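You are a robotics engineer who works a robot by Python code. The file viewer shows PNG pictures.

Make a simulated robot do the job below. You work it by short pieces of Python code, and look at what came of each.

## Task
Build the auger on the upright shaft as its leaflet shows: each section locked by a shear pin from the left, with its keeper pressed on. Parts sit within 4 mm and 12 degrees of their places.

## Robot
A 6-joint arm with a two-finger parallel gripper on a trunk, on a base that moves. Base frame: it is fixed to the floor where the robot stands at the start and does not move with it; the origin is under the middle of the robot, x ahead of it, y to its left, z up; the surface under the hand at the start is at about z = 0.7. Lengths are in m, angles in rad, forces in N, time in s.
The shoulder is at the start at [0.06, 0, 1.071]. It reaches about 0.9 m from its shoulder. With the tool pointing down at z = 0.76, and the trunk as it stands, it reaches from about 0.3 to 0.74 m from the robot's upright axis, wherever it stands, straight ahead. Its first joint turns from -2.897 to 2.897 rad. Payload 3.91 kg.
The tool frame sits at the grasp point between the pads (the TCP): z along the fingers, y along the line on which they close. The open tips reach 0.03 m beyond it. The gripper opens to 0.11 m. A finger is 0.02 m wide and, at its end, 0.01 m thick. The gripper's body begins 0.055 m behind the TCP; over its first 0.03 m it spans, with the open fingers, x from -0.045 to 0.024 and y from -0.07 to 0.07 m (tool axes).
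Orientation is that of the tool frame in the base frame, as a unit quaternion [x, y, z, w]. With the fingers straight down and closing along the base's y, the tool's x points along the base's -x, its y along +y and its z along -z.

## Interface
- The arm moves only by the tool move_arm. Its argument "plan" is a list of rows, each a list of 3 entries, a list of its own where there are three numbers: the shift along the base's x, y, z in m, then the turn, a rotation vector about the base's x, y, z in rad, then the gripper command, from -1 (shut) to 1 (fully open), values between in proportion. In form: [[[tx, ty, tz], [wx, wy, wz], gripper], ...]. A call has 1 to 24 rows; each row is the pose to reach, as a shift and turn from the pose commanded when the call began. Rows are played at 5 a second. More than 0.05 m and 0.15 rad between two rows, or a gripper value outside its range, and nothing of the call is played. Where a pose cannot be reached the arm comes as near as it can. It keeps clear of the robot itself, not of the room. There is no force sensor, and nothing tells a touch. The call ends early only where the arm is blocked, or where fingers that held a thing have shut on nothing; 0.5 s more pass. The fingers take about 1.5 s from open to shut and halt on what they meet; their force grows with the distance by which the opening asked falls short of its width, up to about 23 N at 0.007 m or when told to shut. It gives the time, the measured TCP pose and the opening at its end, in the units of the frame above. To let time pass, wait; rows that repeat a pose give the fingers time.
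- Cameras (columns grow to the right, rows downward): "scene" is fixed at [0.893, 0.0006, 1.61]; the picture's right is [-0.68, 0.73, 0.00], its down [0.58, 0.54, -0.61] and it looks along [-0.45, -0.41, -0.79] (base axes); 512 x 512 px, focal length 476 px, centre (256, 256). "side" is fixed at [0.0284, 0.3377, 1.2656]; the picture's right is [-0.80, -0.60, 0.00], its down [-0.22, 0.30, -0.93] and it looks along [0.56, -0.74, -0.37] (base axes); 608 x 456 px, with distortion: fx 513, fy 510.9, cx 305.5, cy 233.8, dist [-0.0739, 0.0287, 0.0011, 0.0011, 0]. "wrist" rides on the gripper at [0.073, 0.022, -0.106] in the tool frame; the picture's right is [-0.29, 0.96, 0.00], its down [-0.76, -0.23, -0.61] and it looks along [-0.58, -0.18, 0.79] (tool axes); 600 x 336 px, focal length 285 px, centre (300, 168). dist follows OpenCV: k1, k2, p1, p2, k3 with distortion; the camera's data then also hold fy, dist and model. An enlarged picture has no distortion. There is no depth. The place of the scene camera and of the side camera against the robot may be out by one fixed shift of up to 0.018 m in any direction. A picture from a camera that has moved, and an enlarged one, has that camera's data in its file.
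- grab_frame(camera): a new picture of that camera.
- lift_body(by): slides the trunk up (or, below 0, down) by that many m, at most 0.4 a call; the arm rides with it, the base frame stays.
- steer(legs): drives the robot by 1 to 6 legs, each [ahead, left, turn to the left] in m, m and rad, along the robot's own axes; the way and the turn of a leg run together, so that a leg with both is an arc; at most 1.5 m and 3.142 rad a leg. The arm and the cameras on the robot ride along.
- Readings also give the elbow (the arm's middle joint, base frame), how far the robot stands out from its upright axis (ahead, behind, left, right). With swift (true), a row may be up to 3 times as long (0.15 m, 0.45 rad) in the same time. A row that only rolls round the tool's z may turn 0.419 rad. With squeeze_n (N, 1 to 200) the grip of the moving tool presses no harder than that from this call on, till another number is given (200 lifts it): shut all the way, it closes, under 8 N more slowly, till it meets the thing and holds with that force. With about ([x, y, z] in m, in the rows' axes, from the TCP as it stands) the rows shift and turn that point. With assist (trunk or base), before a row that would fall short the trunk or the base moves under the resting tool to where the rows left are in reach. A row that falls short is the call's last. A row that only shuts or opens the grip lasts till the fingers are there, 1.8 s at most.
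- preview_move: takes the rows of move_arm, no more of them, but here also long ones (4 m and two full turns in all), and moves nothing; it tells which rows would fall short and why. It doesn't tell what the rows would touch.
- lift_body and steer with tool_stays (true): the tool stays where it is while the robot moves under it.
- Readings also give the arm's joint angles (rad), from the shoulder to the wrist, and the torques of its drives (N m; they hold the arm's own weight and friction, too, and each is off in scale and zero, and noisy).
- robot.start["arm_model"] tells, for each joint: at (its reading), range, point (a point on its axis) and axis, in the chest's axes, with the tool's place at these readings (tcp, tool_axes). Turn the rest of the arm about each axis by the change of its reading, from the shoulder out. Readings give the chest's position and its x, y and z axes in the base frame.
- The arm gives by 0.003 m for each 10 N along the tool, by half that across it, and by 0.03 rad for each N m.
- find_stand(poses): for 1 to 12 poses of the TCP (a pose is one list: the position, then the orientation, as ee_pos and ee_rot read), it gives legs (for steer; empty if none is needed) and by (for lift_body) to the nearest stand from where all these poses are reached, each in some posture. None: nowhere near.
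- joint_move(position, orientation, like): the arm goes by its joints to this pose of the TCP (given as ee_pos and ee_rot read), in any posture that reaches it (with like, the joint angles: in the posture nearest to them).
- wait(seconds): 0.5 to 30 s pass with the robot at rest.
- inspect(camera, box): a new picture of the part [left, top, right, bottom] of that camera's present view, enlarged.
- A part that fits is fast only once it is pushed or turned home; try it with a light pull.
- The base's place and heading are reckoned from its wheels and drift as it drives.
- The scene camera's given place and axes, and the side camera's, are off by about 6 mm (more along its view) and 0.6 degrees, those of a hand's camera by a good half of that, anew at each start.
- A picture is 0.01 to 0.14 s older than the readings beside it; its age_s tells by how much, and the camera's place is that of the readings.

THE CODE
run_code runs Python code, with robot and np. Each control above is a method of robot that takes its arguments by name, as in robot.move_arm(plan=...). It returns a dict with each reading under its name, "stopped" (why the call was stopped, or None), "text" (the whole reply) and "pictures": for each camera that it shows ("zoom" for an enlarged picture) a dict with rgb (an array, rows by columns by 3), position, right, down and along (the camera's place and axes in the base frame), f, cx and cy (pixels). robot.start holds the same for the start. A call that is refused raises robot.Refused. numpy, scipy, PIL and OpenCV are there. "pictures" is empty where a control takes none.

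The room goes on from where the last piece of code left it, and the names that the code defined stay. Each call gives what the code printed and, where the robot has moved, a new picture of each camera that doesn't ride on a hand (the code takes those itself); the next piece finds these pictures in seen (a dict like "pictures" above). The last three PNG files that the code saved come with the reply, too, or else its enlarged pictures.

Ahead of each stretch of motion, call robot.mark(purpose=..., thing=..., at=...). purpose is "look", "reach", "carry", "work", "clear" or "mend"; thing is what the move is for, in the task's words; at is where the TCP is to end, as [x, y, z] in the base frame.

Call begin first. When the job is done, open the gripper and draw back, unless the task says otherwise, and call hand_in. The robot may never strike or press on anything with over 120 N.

Request:
begin()

```text
The code runs in /workdir/runs/start0.
t: 0.0
ee_pos: [0.355, -0.1802, 1.1529]
ee_rot: [0.0, 1.0, -0.001, -0.001]
width: 0.1099
joint angles: [0.546, 0.129, 0.0, 1.59, 0.0, 1.422, -0.546]
joint torques: [-0.28, -6.77, 0.21, -7.19, 0.01, 0.08, 0.04]
elbow: [0.0753, -0.0083, 1.4353]
trunk travel left (down, up): [-0.511, 0.079]
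robot x, y, heading: [-0.0008, -0.0048, 0.001]
stands out: [0.408, 0.296, 0.296, 0.296]
chest position: [0.0005, -0.0002, 1.0706]
chest axes: [[1.0, 0.0, -0.0002], [0.0, 1.0, -0.0001], [0.0002, 0.0001, 1.0]]
at 0 s; pictures: scene, side
```

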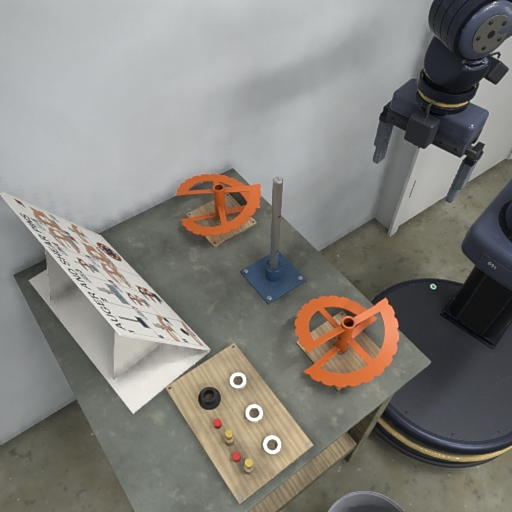

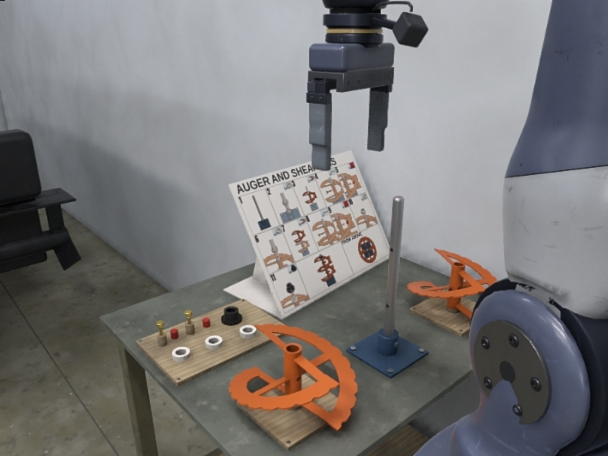

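```python
from PIL import Image
print(robot.start.keys())
print(robot.start['arm_model'])
def save(p,name,scale=1):
    im=Image.fromarray(p['rgb'])
    if scale!=1: im=im.resize((int(im.width*scale),int(im.height*scale)),Image.LANCZOS)
    im.save(name)
r=robot.inspect(camera='side',box=[220,140,400,320])
print(r['text']); 
p=r['pictures']['zoom']; print({k:(v if k!='rgb' else v.shape) for k,v in p.items()})
save(p,'a.png',1.5)
r=robot.grab_frame(camera='wrist')
p=r['pictures']['wrist']; print({k:(v if k!='rgb' else v.shape) for k,v in p.items()})
save(p,'b.png',1.5)
```

```text
dict_keys(['stopped', 'text', 't', 'ee_pos', 'ee_rot', 'width', 'joint angles', 'joint torques', 'elbow', 'trunk travel left (down, up)', 'robot x, y, heading', 'stands out', 'chest position', 'chest axes', 'pictures', 'arm_model'])
{'at': [0.54699, 0.12915, 0.0, 1.59069, 0.0, 1.42175, -0.54699], 'range': [[-2.86234, 2.86234], [-1.46608, 2.05949], [0.0, 0.0], [0.03491, 2.6529], [-2.86234, 2.86234], [-2.00713, 2.00713], [-3.00197, 3.00197]], 'point': [[0.0598, -0.0001, -0.1655], [0.0598, -0.0001, 0.0002], [0.0718, -0.0075, 0.1085], [0.0743, -0.0091, 0.365], [0.1614, -0.0621, 0.3194], [0.3543, -0.1796, 0.2855], [0.3544, -0.1796, 0.2155]], 'axis': [[0.0002, 0.0001, -1.0], [0.5201, 0.8541, 0.0002], [0.0, 0.0, 0.0], [0.5201, 0.8541, 0.0002], [0.8447, -0.5143, -0.1485], [0.5201, 0.8541, 0.0002], [0.0001, 0.0002, -1.0]], 'slides': [False, False, False, False, False, False, False], 'tcp': [0.3544, -0.1796, 0.0805], 'tool_axes': [[-1.0, -0.0001, -0.0001], [-0.0001, 1.0, 0.0002], [0.0001, 0.0002, -1.0]]}
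2.50 times; it has an f, cx and cy of its own
{'position': array([0.0284, 0.3377, 1.2656]), 'right': array([-0.7997, -0.6003,  0.    ]), 'down': array([-0.2245,  0.2991, -0.9274]), 'along': array([ 0.5568, -0.7417, -0.374 ]), 'f': 1283.7, 'cx': 292.7, 'cy': 237.0, 'age_s': 0.099, 'rgb': (454, 608, 3)}
{'position': array([ 0.2803, -0.1564,  1.2565]), 'right': array([0.2889, 0.9574, 0.001 ]), 'down': array([ 0.7589, -0.2297,  0.6094]), 'along': array([ 0.5836, -0.1753, -0.7929]), 'f': 285.0, 'cx': 300.0, 'cy': 168.0, 'age_s': 0.028, 'rgb': (336, 600, 3)}
at 0 s; pictures: a.png, b.png
```

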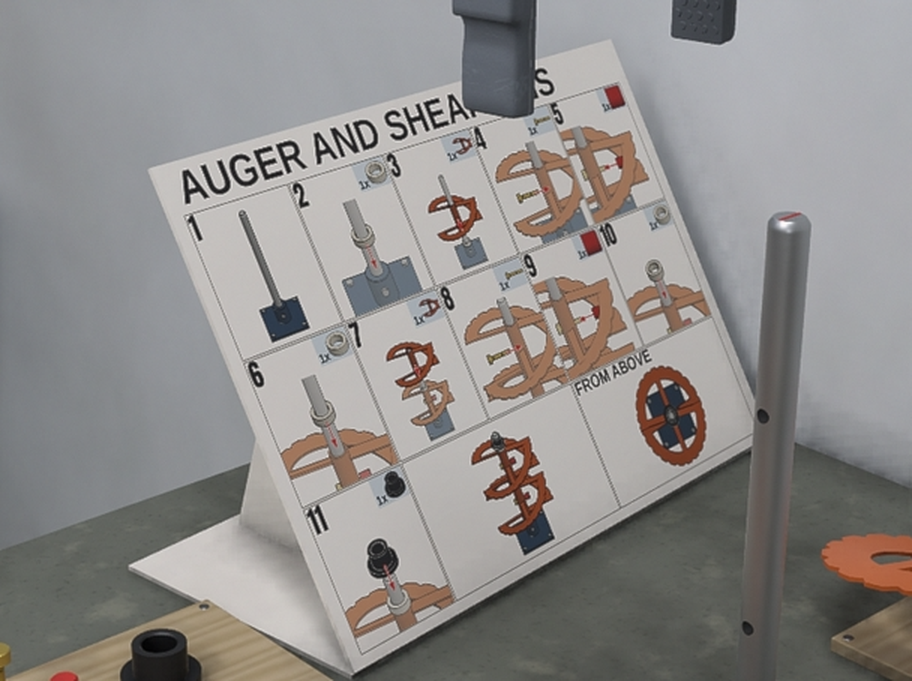

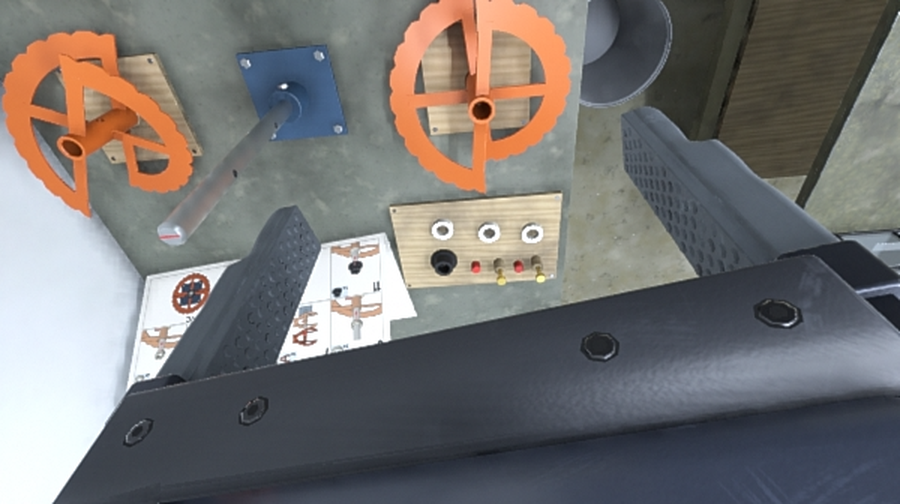

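```python
import cv2
def zoom(cam,box,name=None,scale=1):
    r=robot.inspect(camera=cam,box=box)
    p=r['pictures']['zoom']
    if name: save(p,name,scale)
    return p
z1=zoom('side',[232,175,322,243],'a.png',2)
z2=zoom('side',[295,155,385,223],'b.png',2)
z3=zoom('side',[245,205,335,273],'c.png',2)
print(z1['f'],z1['rgb'].shape)
```

```text
3400.6 (454, 608, 3)
at 0 s; pictures: a.png, b.png, c.png
```

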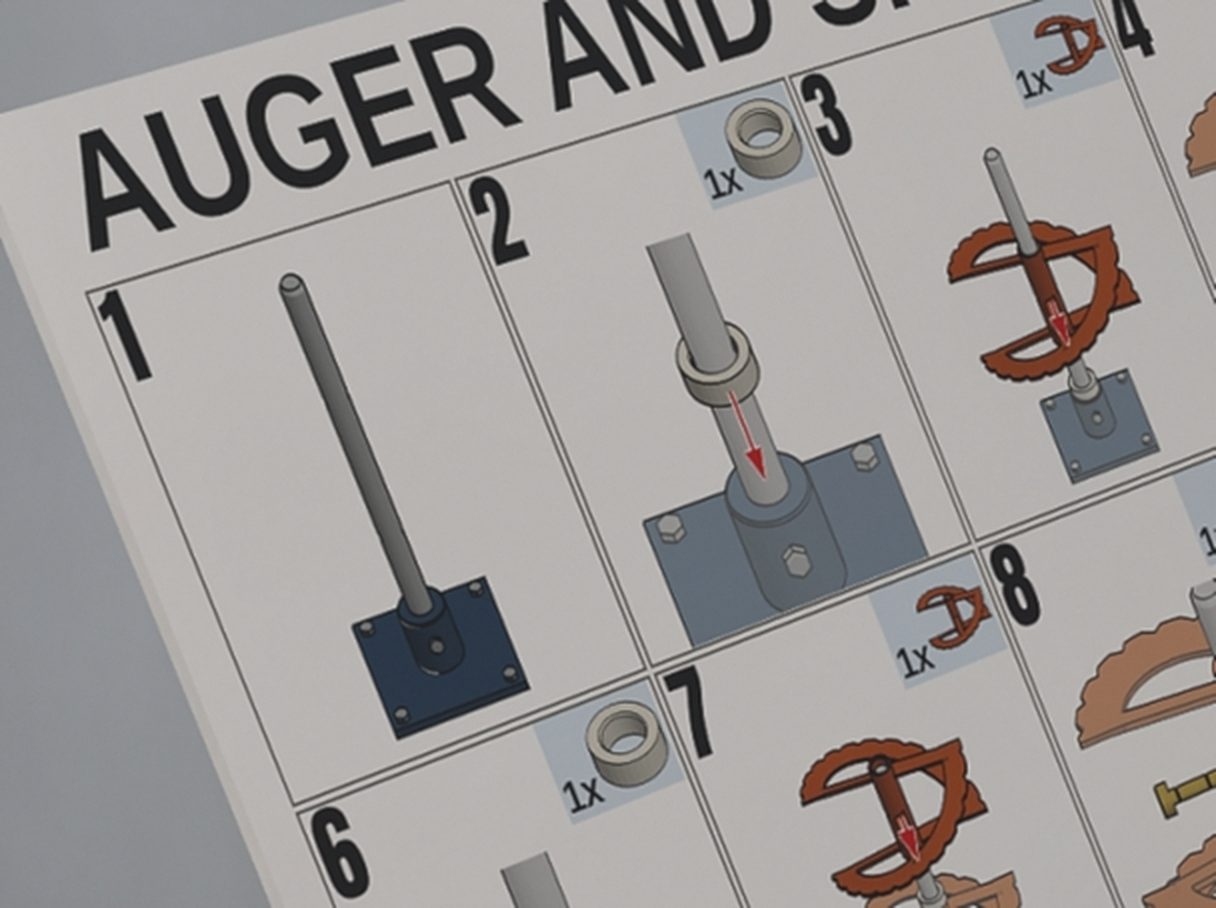

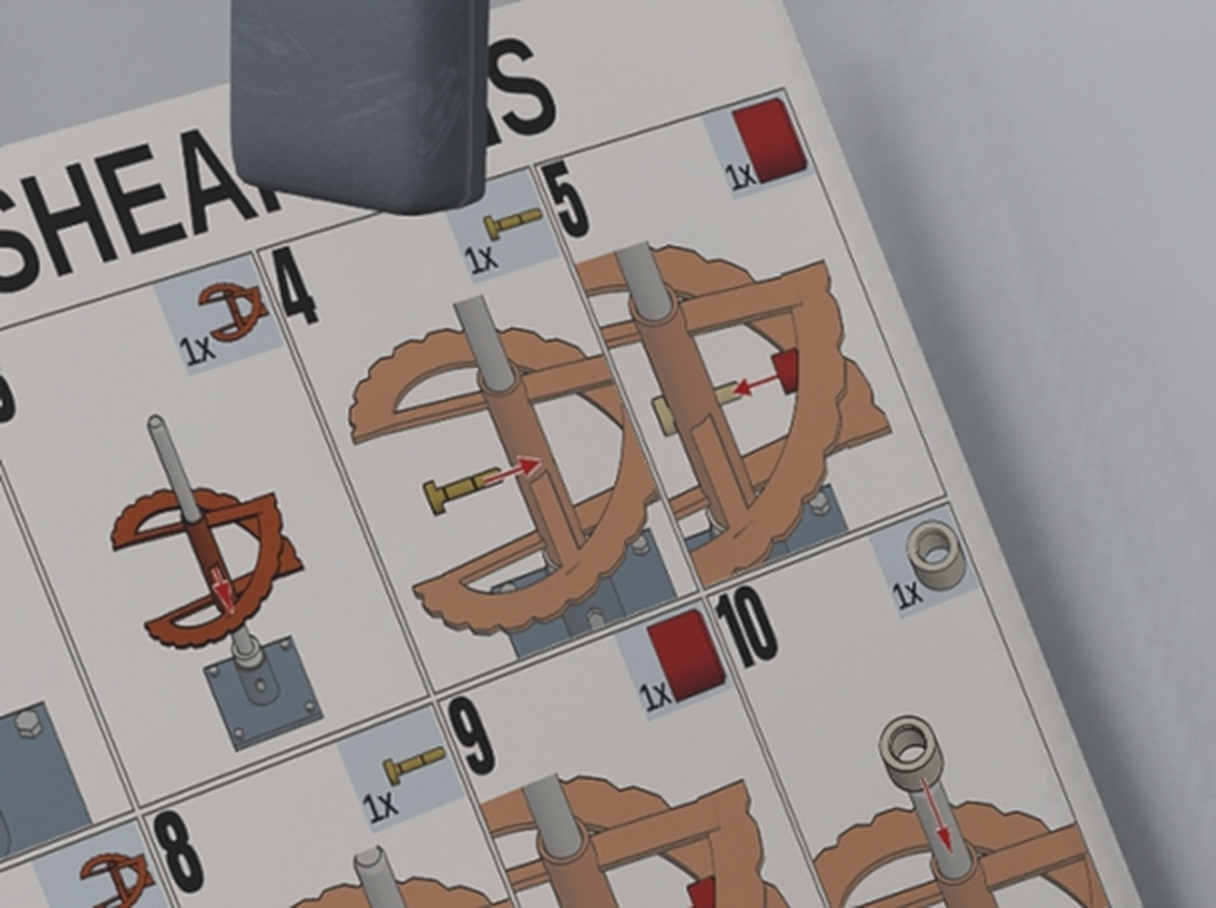

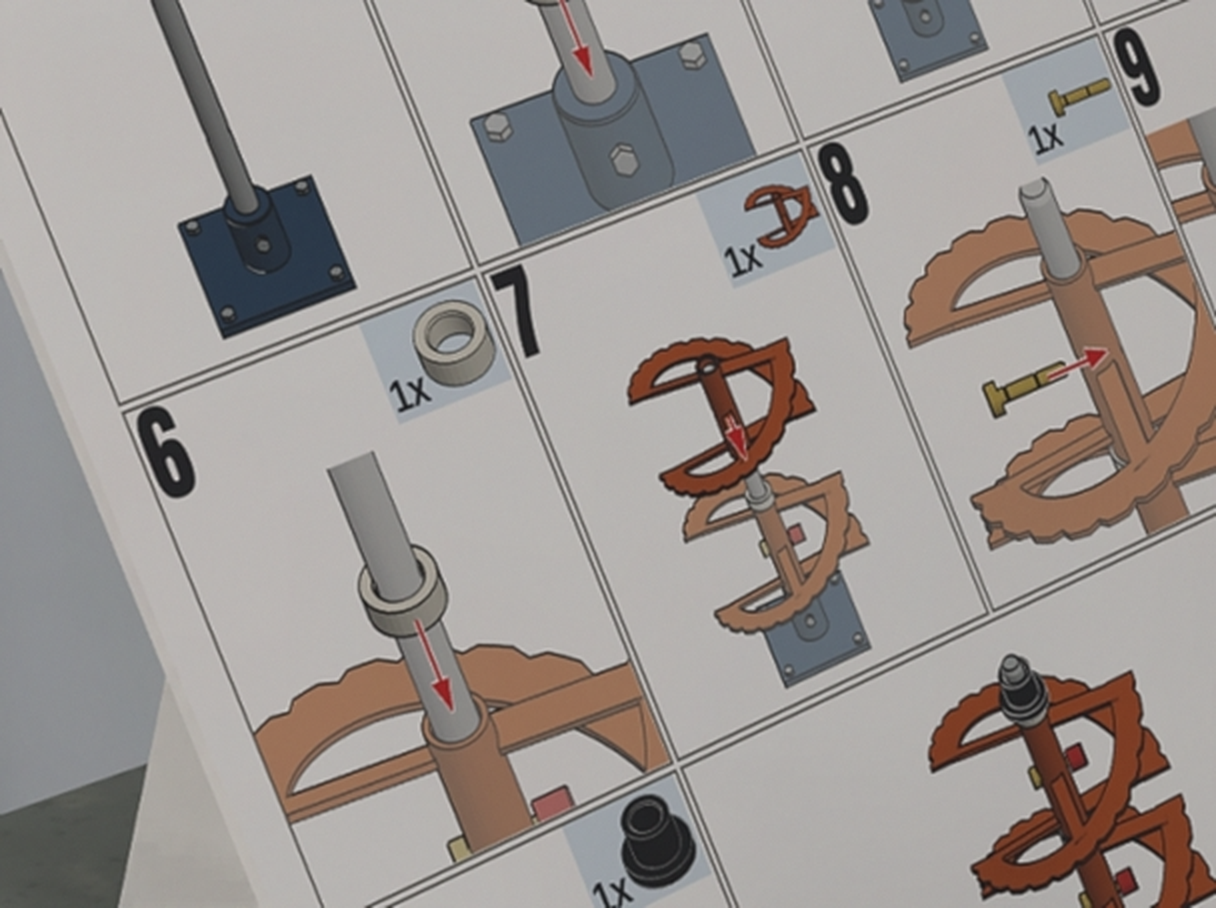

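```python
z4=zoom('side',[305,190,395,258],'a.png',2)
z5=zoom('side',[305,230,395,298],'b.png',2)
z6=zoom('side',[260,250,350,318],'c.png',2)
```

```text
at 0 s; pictures: a.png, b.png, c.png
```

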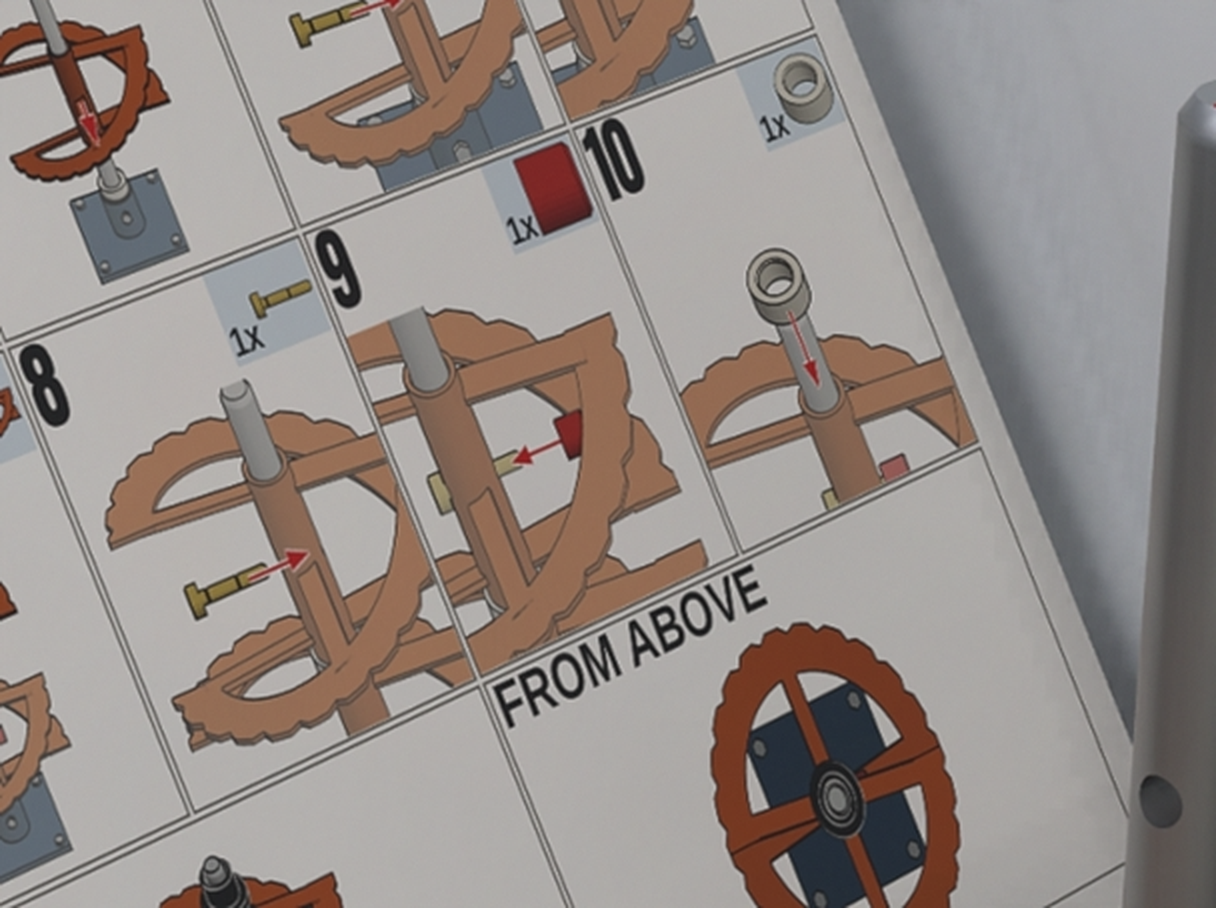

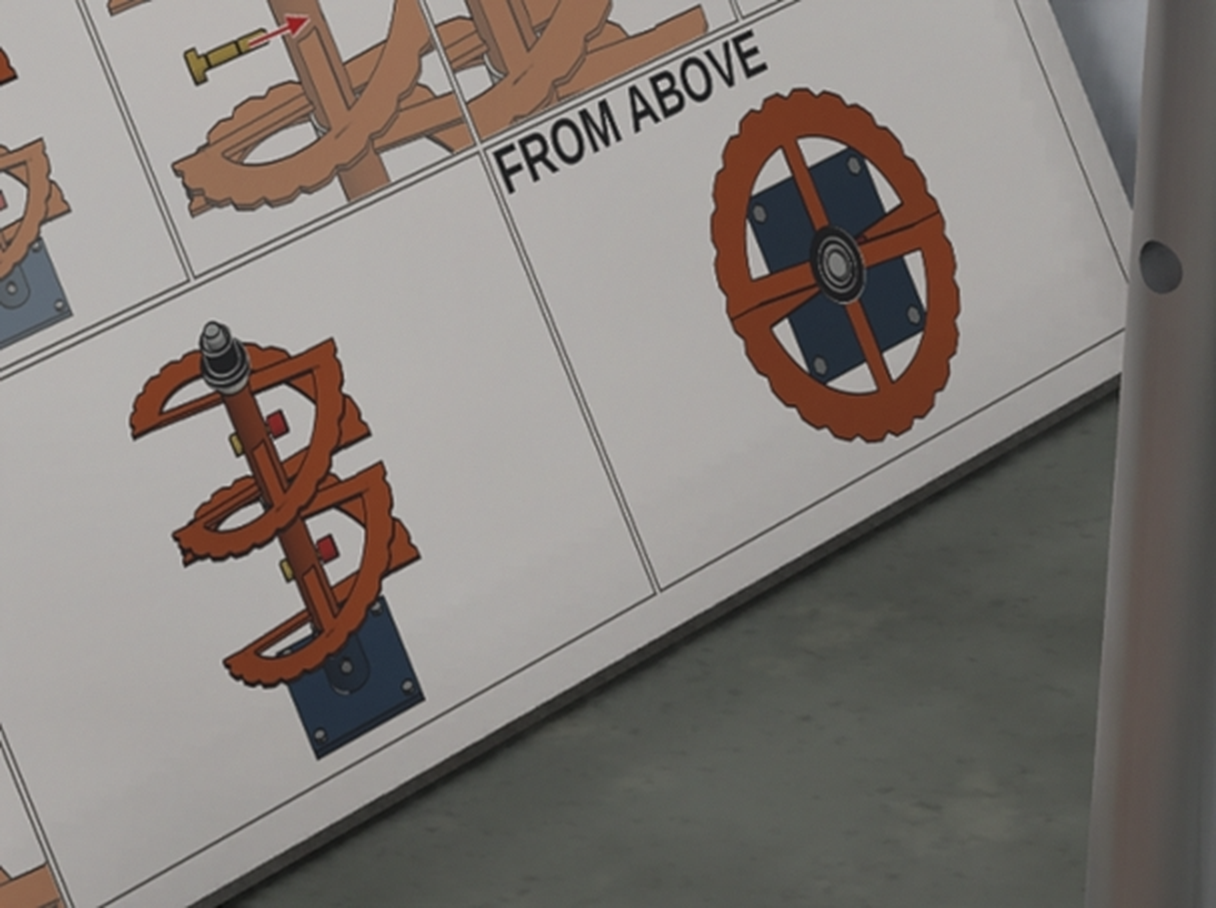

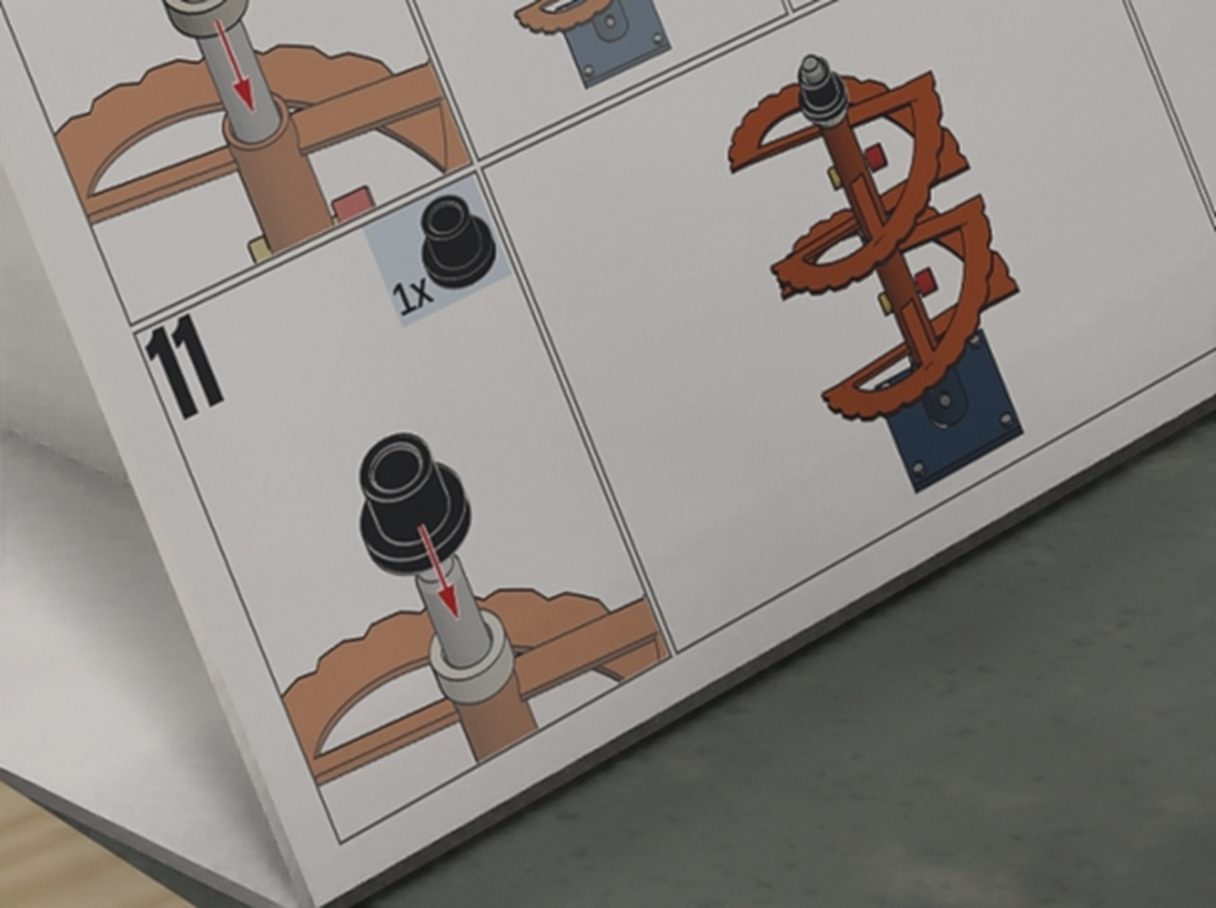

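```python
sd_tray=zoom('side',[135,285,275,390],'a.png',2)
sd_A=zoom('side',[210,315,380,443],'b.png',2)
sd_B=zoom('side',[395,240,515,330],'c.png',2)
```

```text
at 0 s; pictures: a.png, b.png, c.png
```

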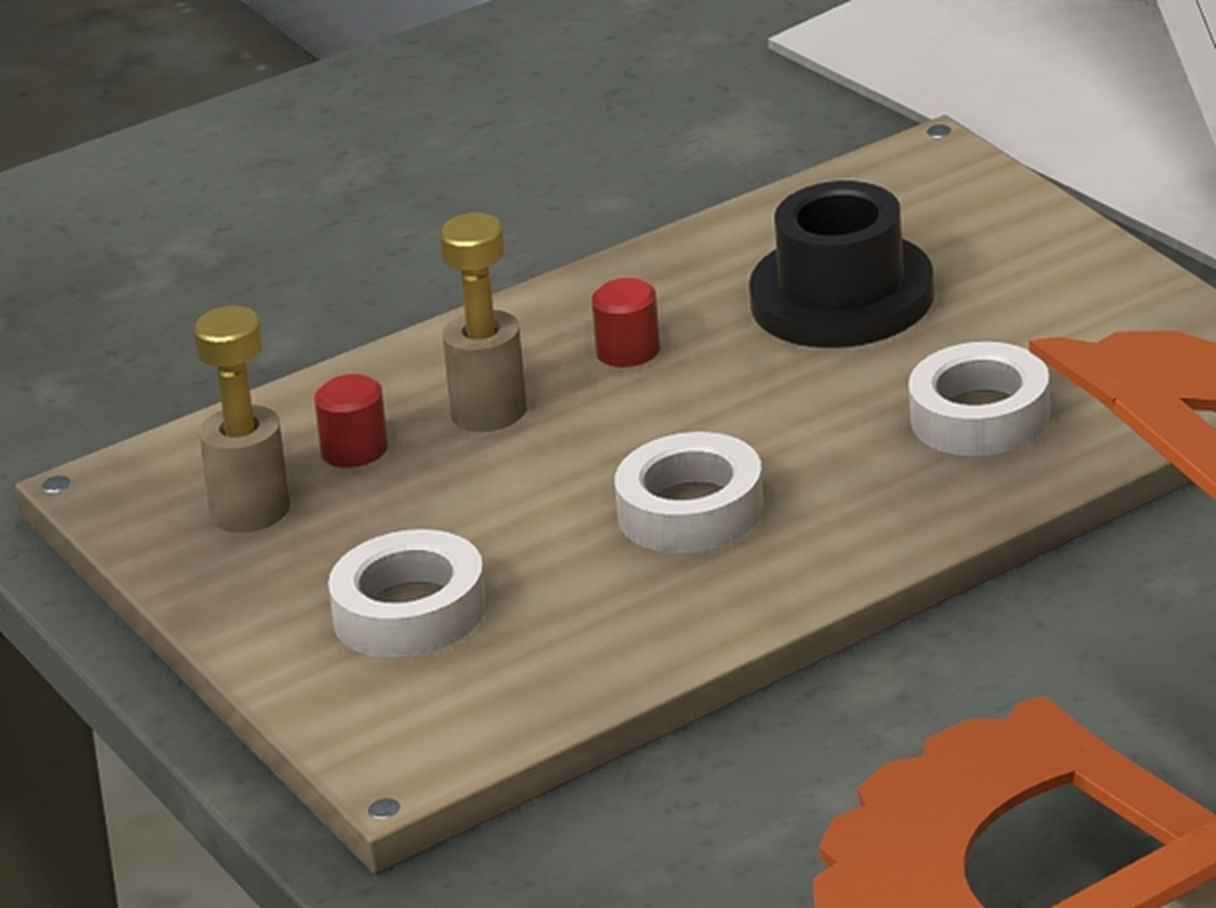

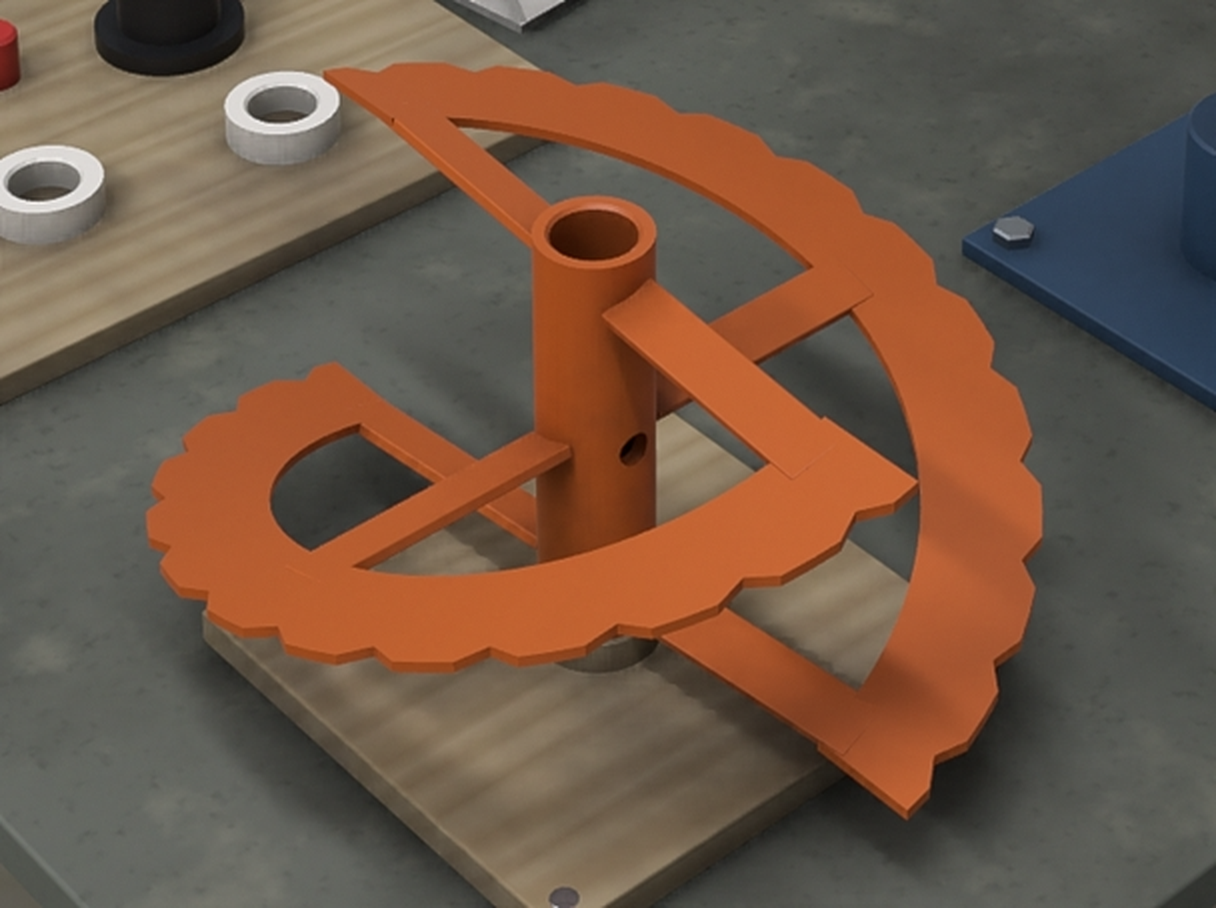

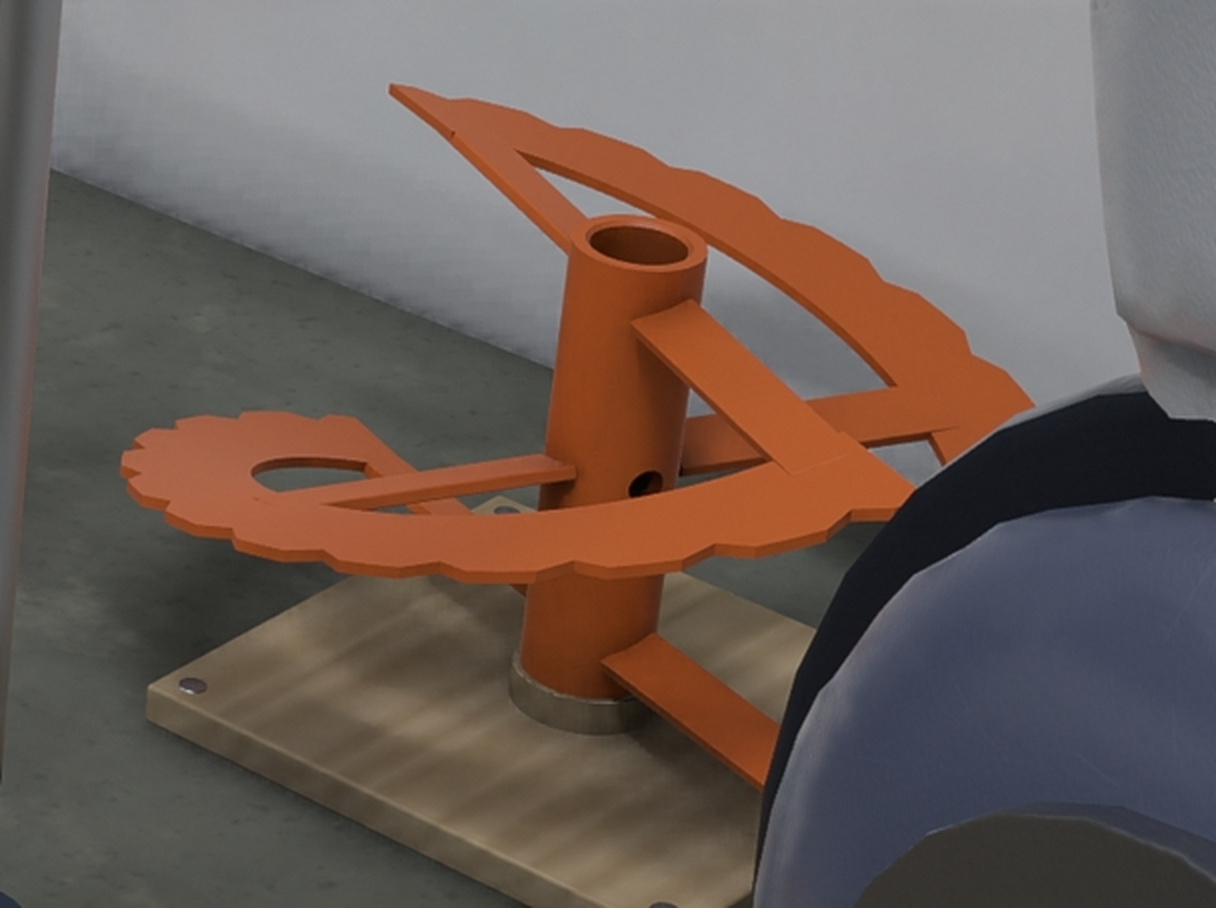

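```python
sc_tray=zoom('scene',[175,355,305,485],'a.png',2)
sc_A=zoom('scene',[285,280,410,405],'b.png',2)
sc_B=zoom('scene',[165,155,275,265],'c.png',2)
```

```text
at 0 s; pictures: a.png, b.png, c.png
```

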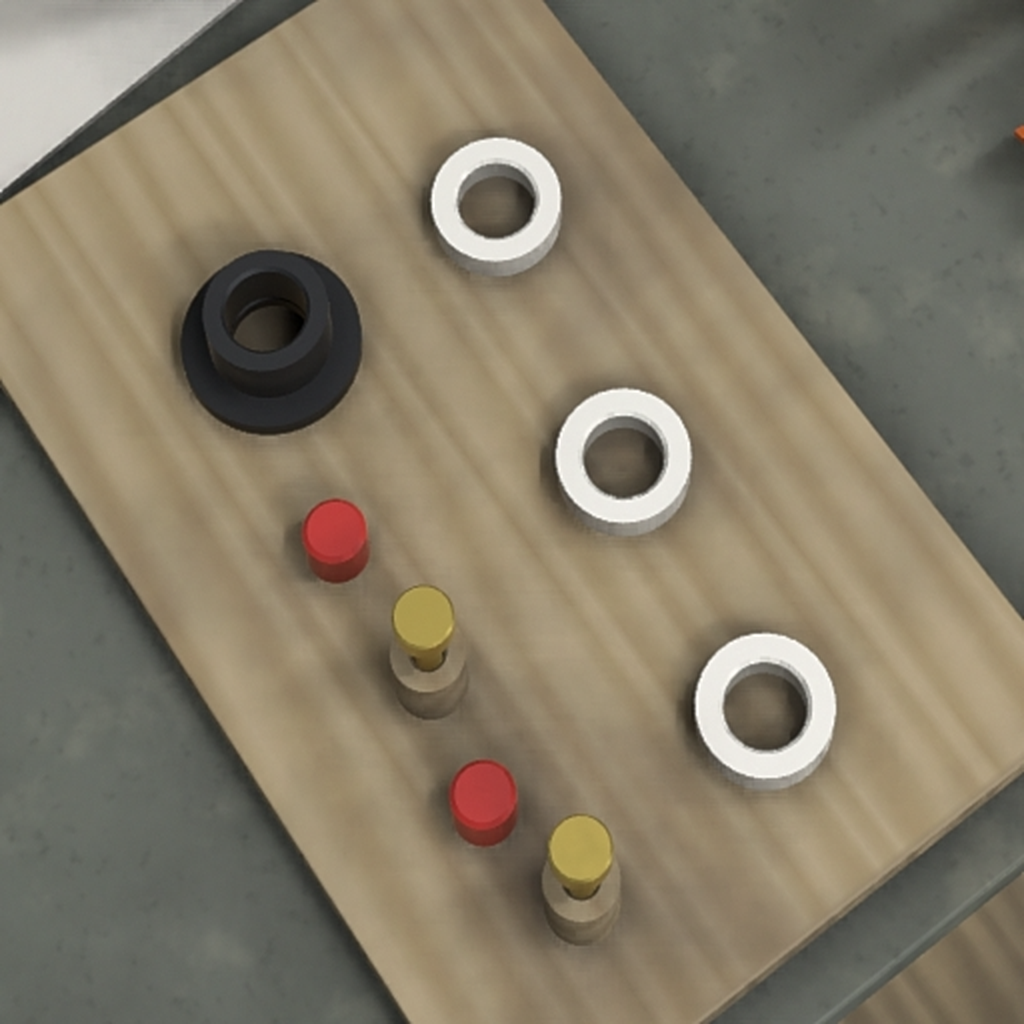

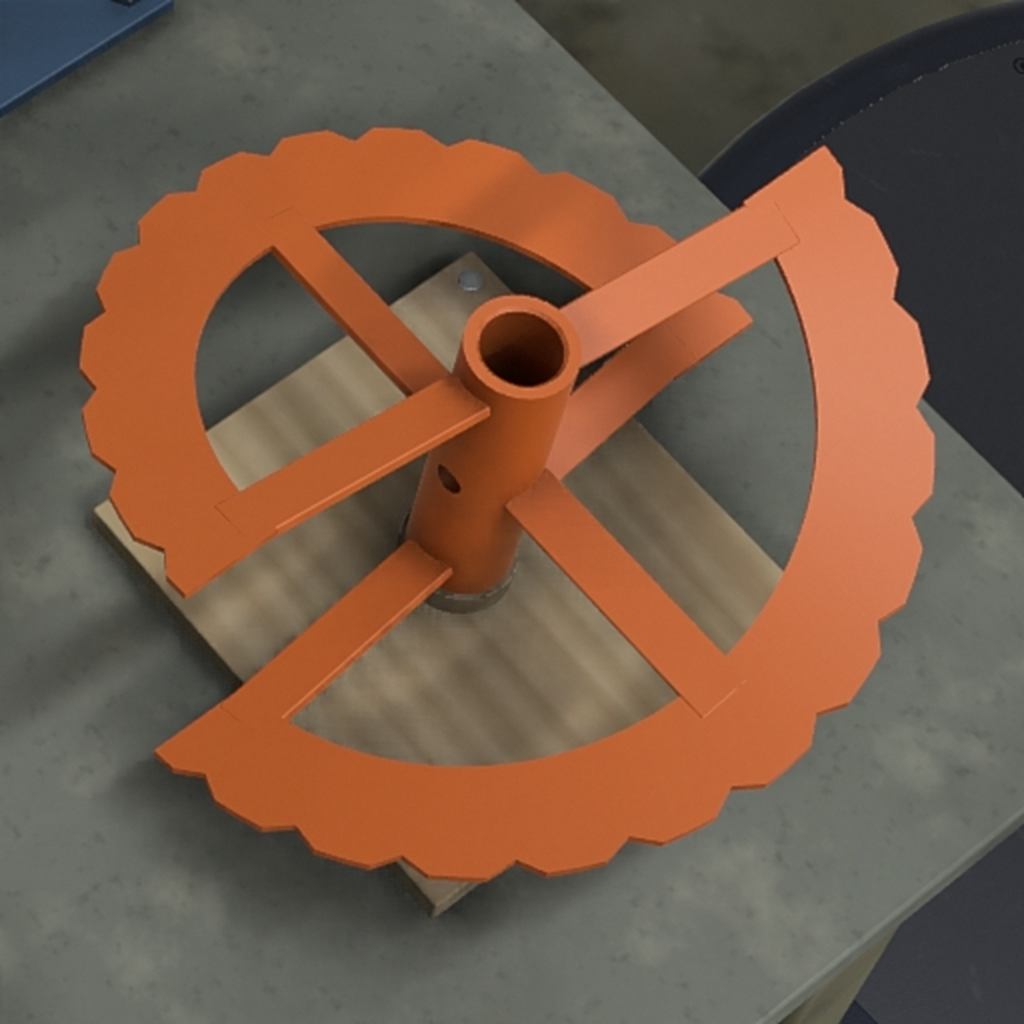

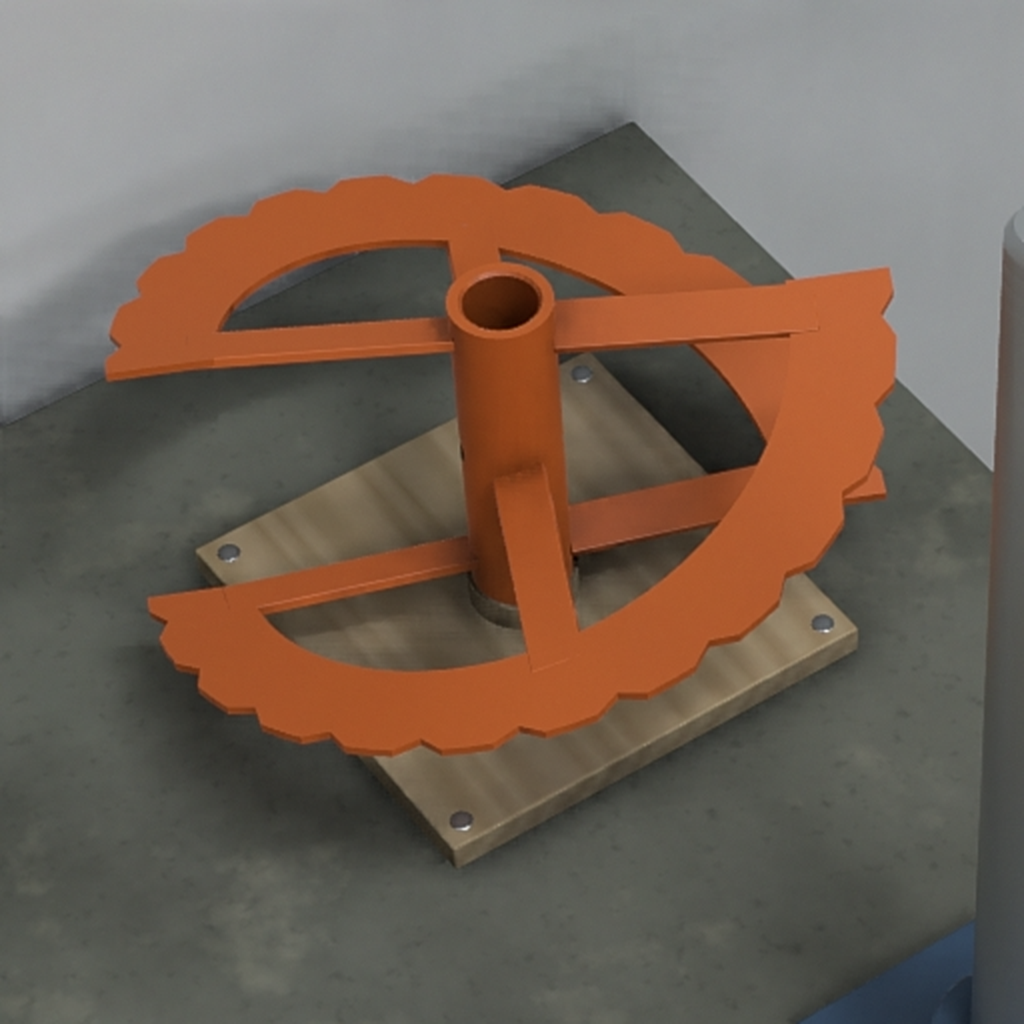

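```python
sd_S=zoom('side',[270,188,530,383],'a.png',2)
sc_S=zoom('scene',[205,170,345,310],'b.png',2)
wr_S=zoom('wrist',[40,20,300,170],'c.png',2)
```

```text
at 0 s; pictures: a.png, b.png, c.png
```

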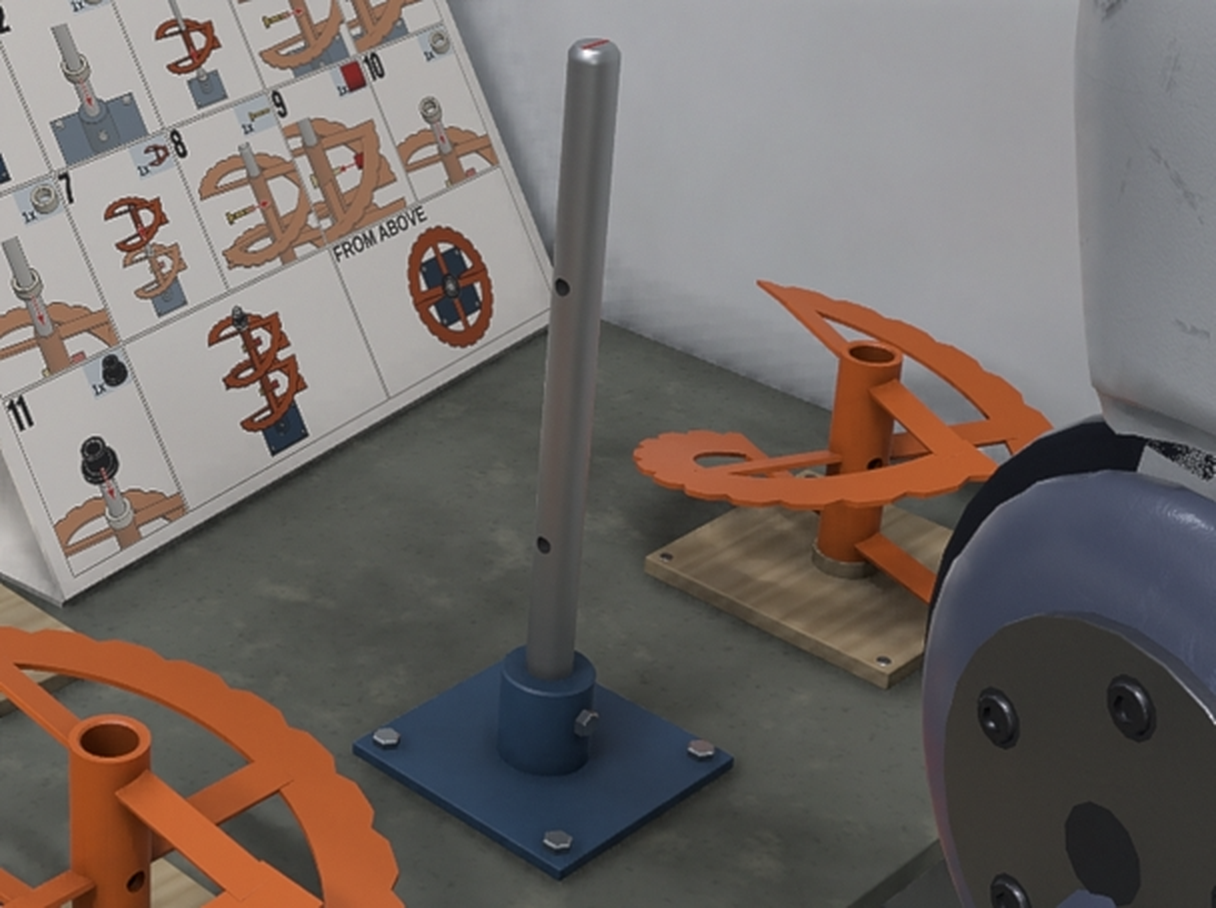

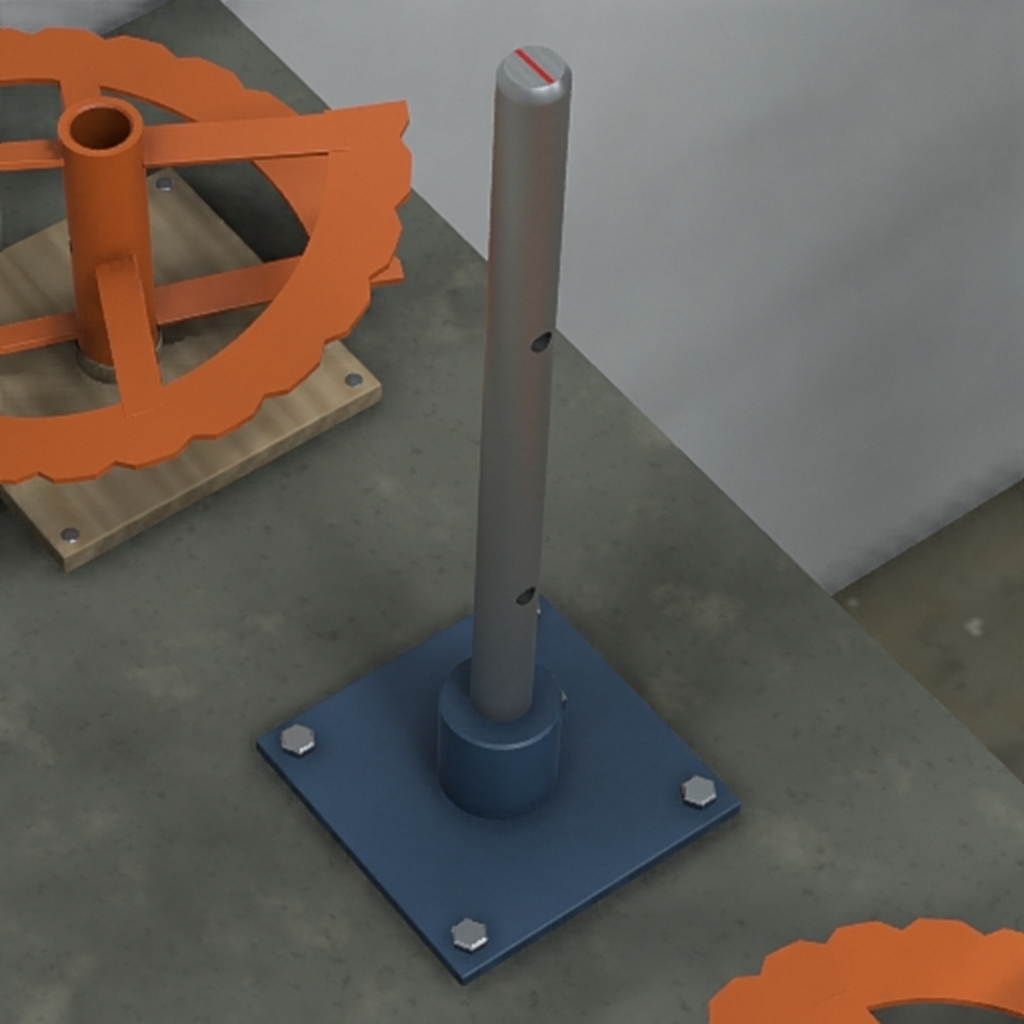

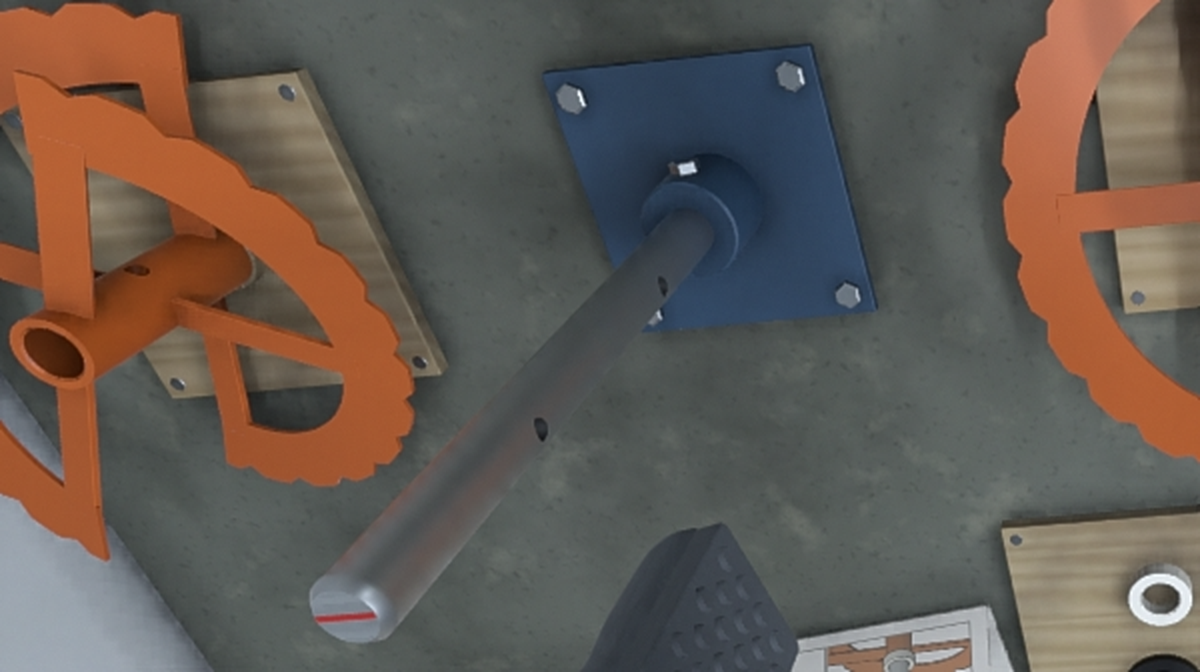

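```python
wr_tray=zoom('wrist',[250,120,390,198],'a.png',2)
wr_A=zoom('wrist',[200,0,440,134],'b.png',2)
wr_B=zoom('wrist',[0,15,240,149],'c.png',2)
def ray(p,u,v,s=2):
    # u,v in upscaled picture (pixel-centre convention ~ continuous)
    d=p['right']*((u/s-p['cx'])/p['f'])+p['down']*((v/s-p['cy'])/p['f'])+p['along']
    return np.array(p['position'],float),d/np.linalg.norm(d)
def tri(rays):
    A=np.zeros((3,3));b=np.zeros(3)
    for o,d in rays:
        M=np.eye(3)-np.outer(d,d);A+=M;b+=M@o
    X=np.linalg.solve(A,b)
    return X,[round(1000*float(np.linalg.norm(np.cross(X-o,d))),1) for o,d in rays]
np.set_printoptions(precision=4,suppress=True,linewidth=160)
print('top',tri([ray(sd_S,595,45),ray(sc_S,535,66),ray(wr_S,345,617)]))
print('c1',tri([ray(sd_S,353,747),ray(sc_S,464,976),ray(wr_S,873,310)]))
print('c2',tri([ray(sd_S,561,870),ray(sc_S,741,802),ray(wr_S,809,46)]))
print('hole2',tri([ray(sd_S,562,287),ray(sc_S,541,342),ray(wr_S,541,429)]))
print('hole1',tri([ray(sd_S,543,545),ray(sc_S,526,596),ray(wr_S,662,286)]))
for p in (sd_S,sc_S,wr_S,wr_tray): print({k:(v if k!='rgb' else v.shape) for k,v in p.items()})
```

```text
top (array([ 0.3934, -0.4047,  1.0034]), [1.4, 0.4, 1.6])
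c1 (array([ 0.4579, -0.3599,  0.6973]), [1.5, 2.3, 3.4])
c2 (array([ 0.3497, -0.3374,  0.6986]), [2.1, 3.1, 4.4])
hole2 (array([ 0.3952, -0.3951,  0.9093]), [1.9, 1.3, 2.6])
hole1 (array([ 0.3951, -0.3945,  0.7982]), [2.0, 2.0, 3.4])
{'position': array([0.0284, 0.3377, 1.2656]), 'right': array([-0.7997, -0.6003,  0.    ]), 'down': array([-0.2245,  0.2991, -0.9274]), 'along': array([ 0.5568, -0.7417, -0.374 ]), 'f': 1171.2, 'cx': 84.1, 'cy': 106.6, 'age_s': 0.099, 'rgb': (454, 608, 3)}
{'position': array([0.893 , 0.0006, 1.61  ]), 'right': array([-0.6781,  0.735 ,  0.    ]), 'down': array([ 0.5835,  0.5383, -0.6081]), 'along': array([-0.447 , -0.4124, -0.7938]), 'f': 1741.0, 'cx': 186.5, 'cy': 314.5, 'age_s': 0.057, 'rgb': (512, 512, 3)}
{'position': array([ 0.2803, -0.1564,  1.2565]), 'right': array([0.2889, 0.9574, 0.001 ]), 'down': array([ 0.7589, -0.2297,  0.6094]), 'along': array([ 0.5836, -0.1753, -0.7929]), 'f': 638.5, 'cx': 591.2, 'cy': 331.5, 'age_s': 0.028, 'rgb': (336, 600, 3)}
{'position': array([ 0.2803, -0.1564,  1.2565]), 'right': array([0.2889, 0.9574, 0.001 ]), 'down': array([ 0.7589, -0.2297,  0.6094]), 'along': array([ 0.5836, -0.1753, -0.7929]), 'f': 1221.6, 'cx': 214.3, 'cy': 206.6, 'age_s': 0.028, 'rgb': (336, 600, 3)}
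at 0 s; pictures: a.png, b.png, c.png
```

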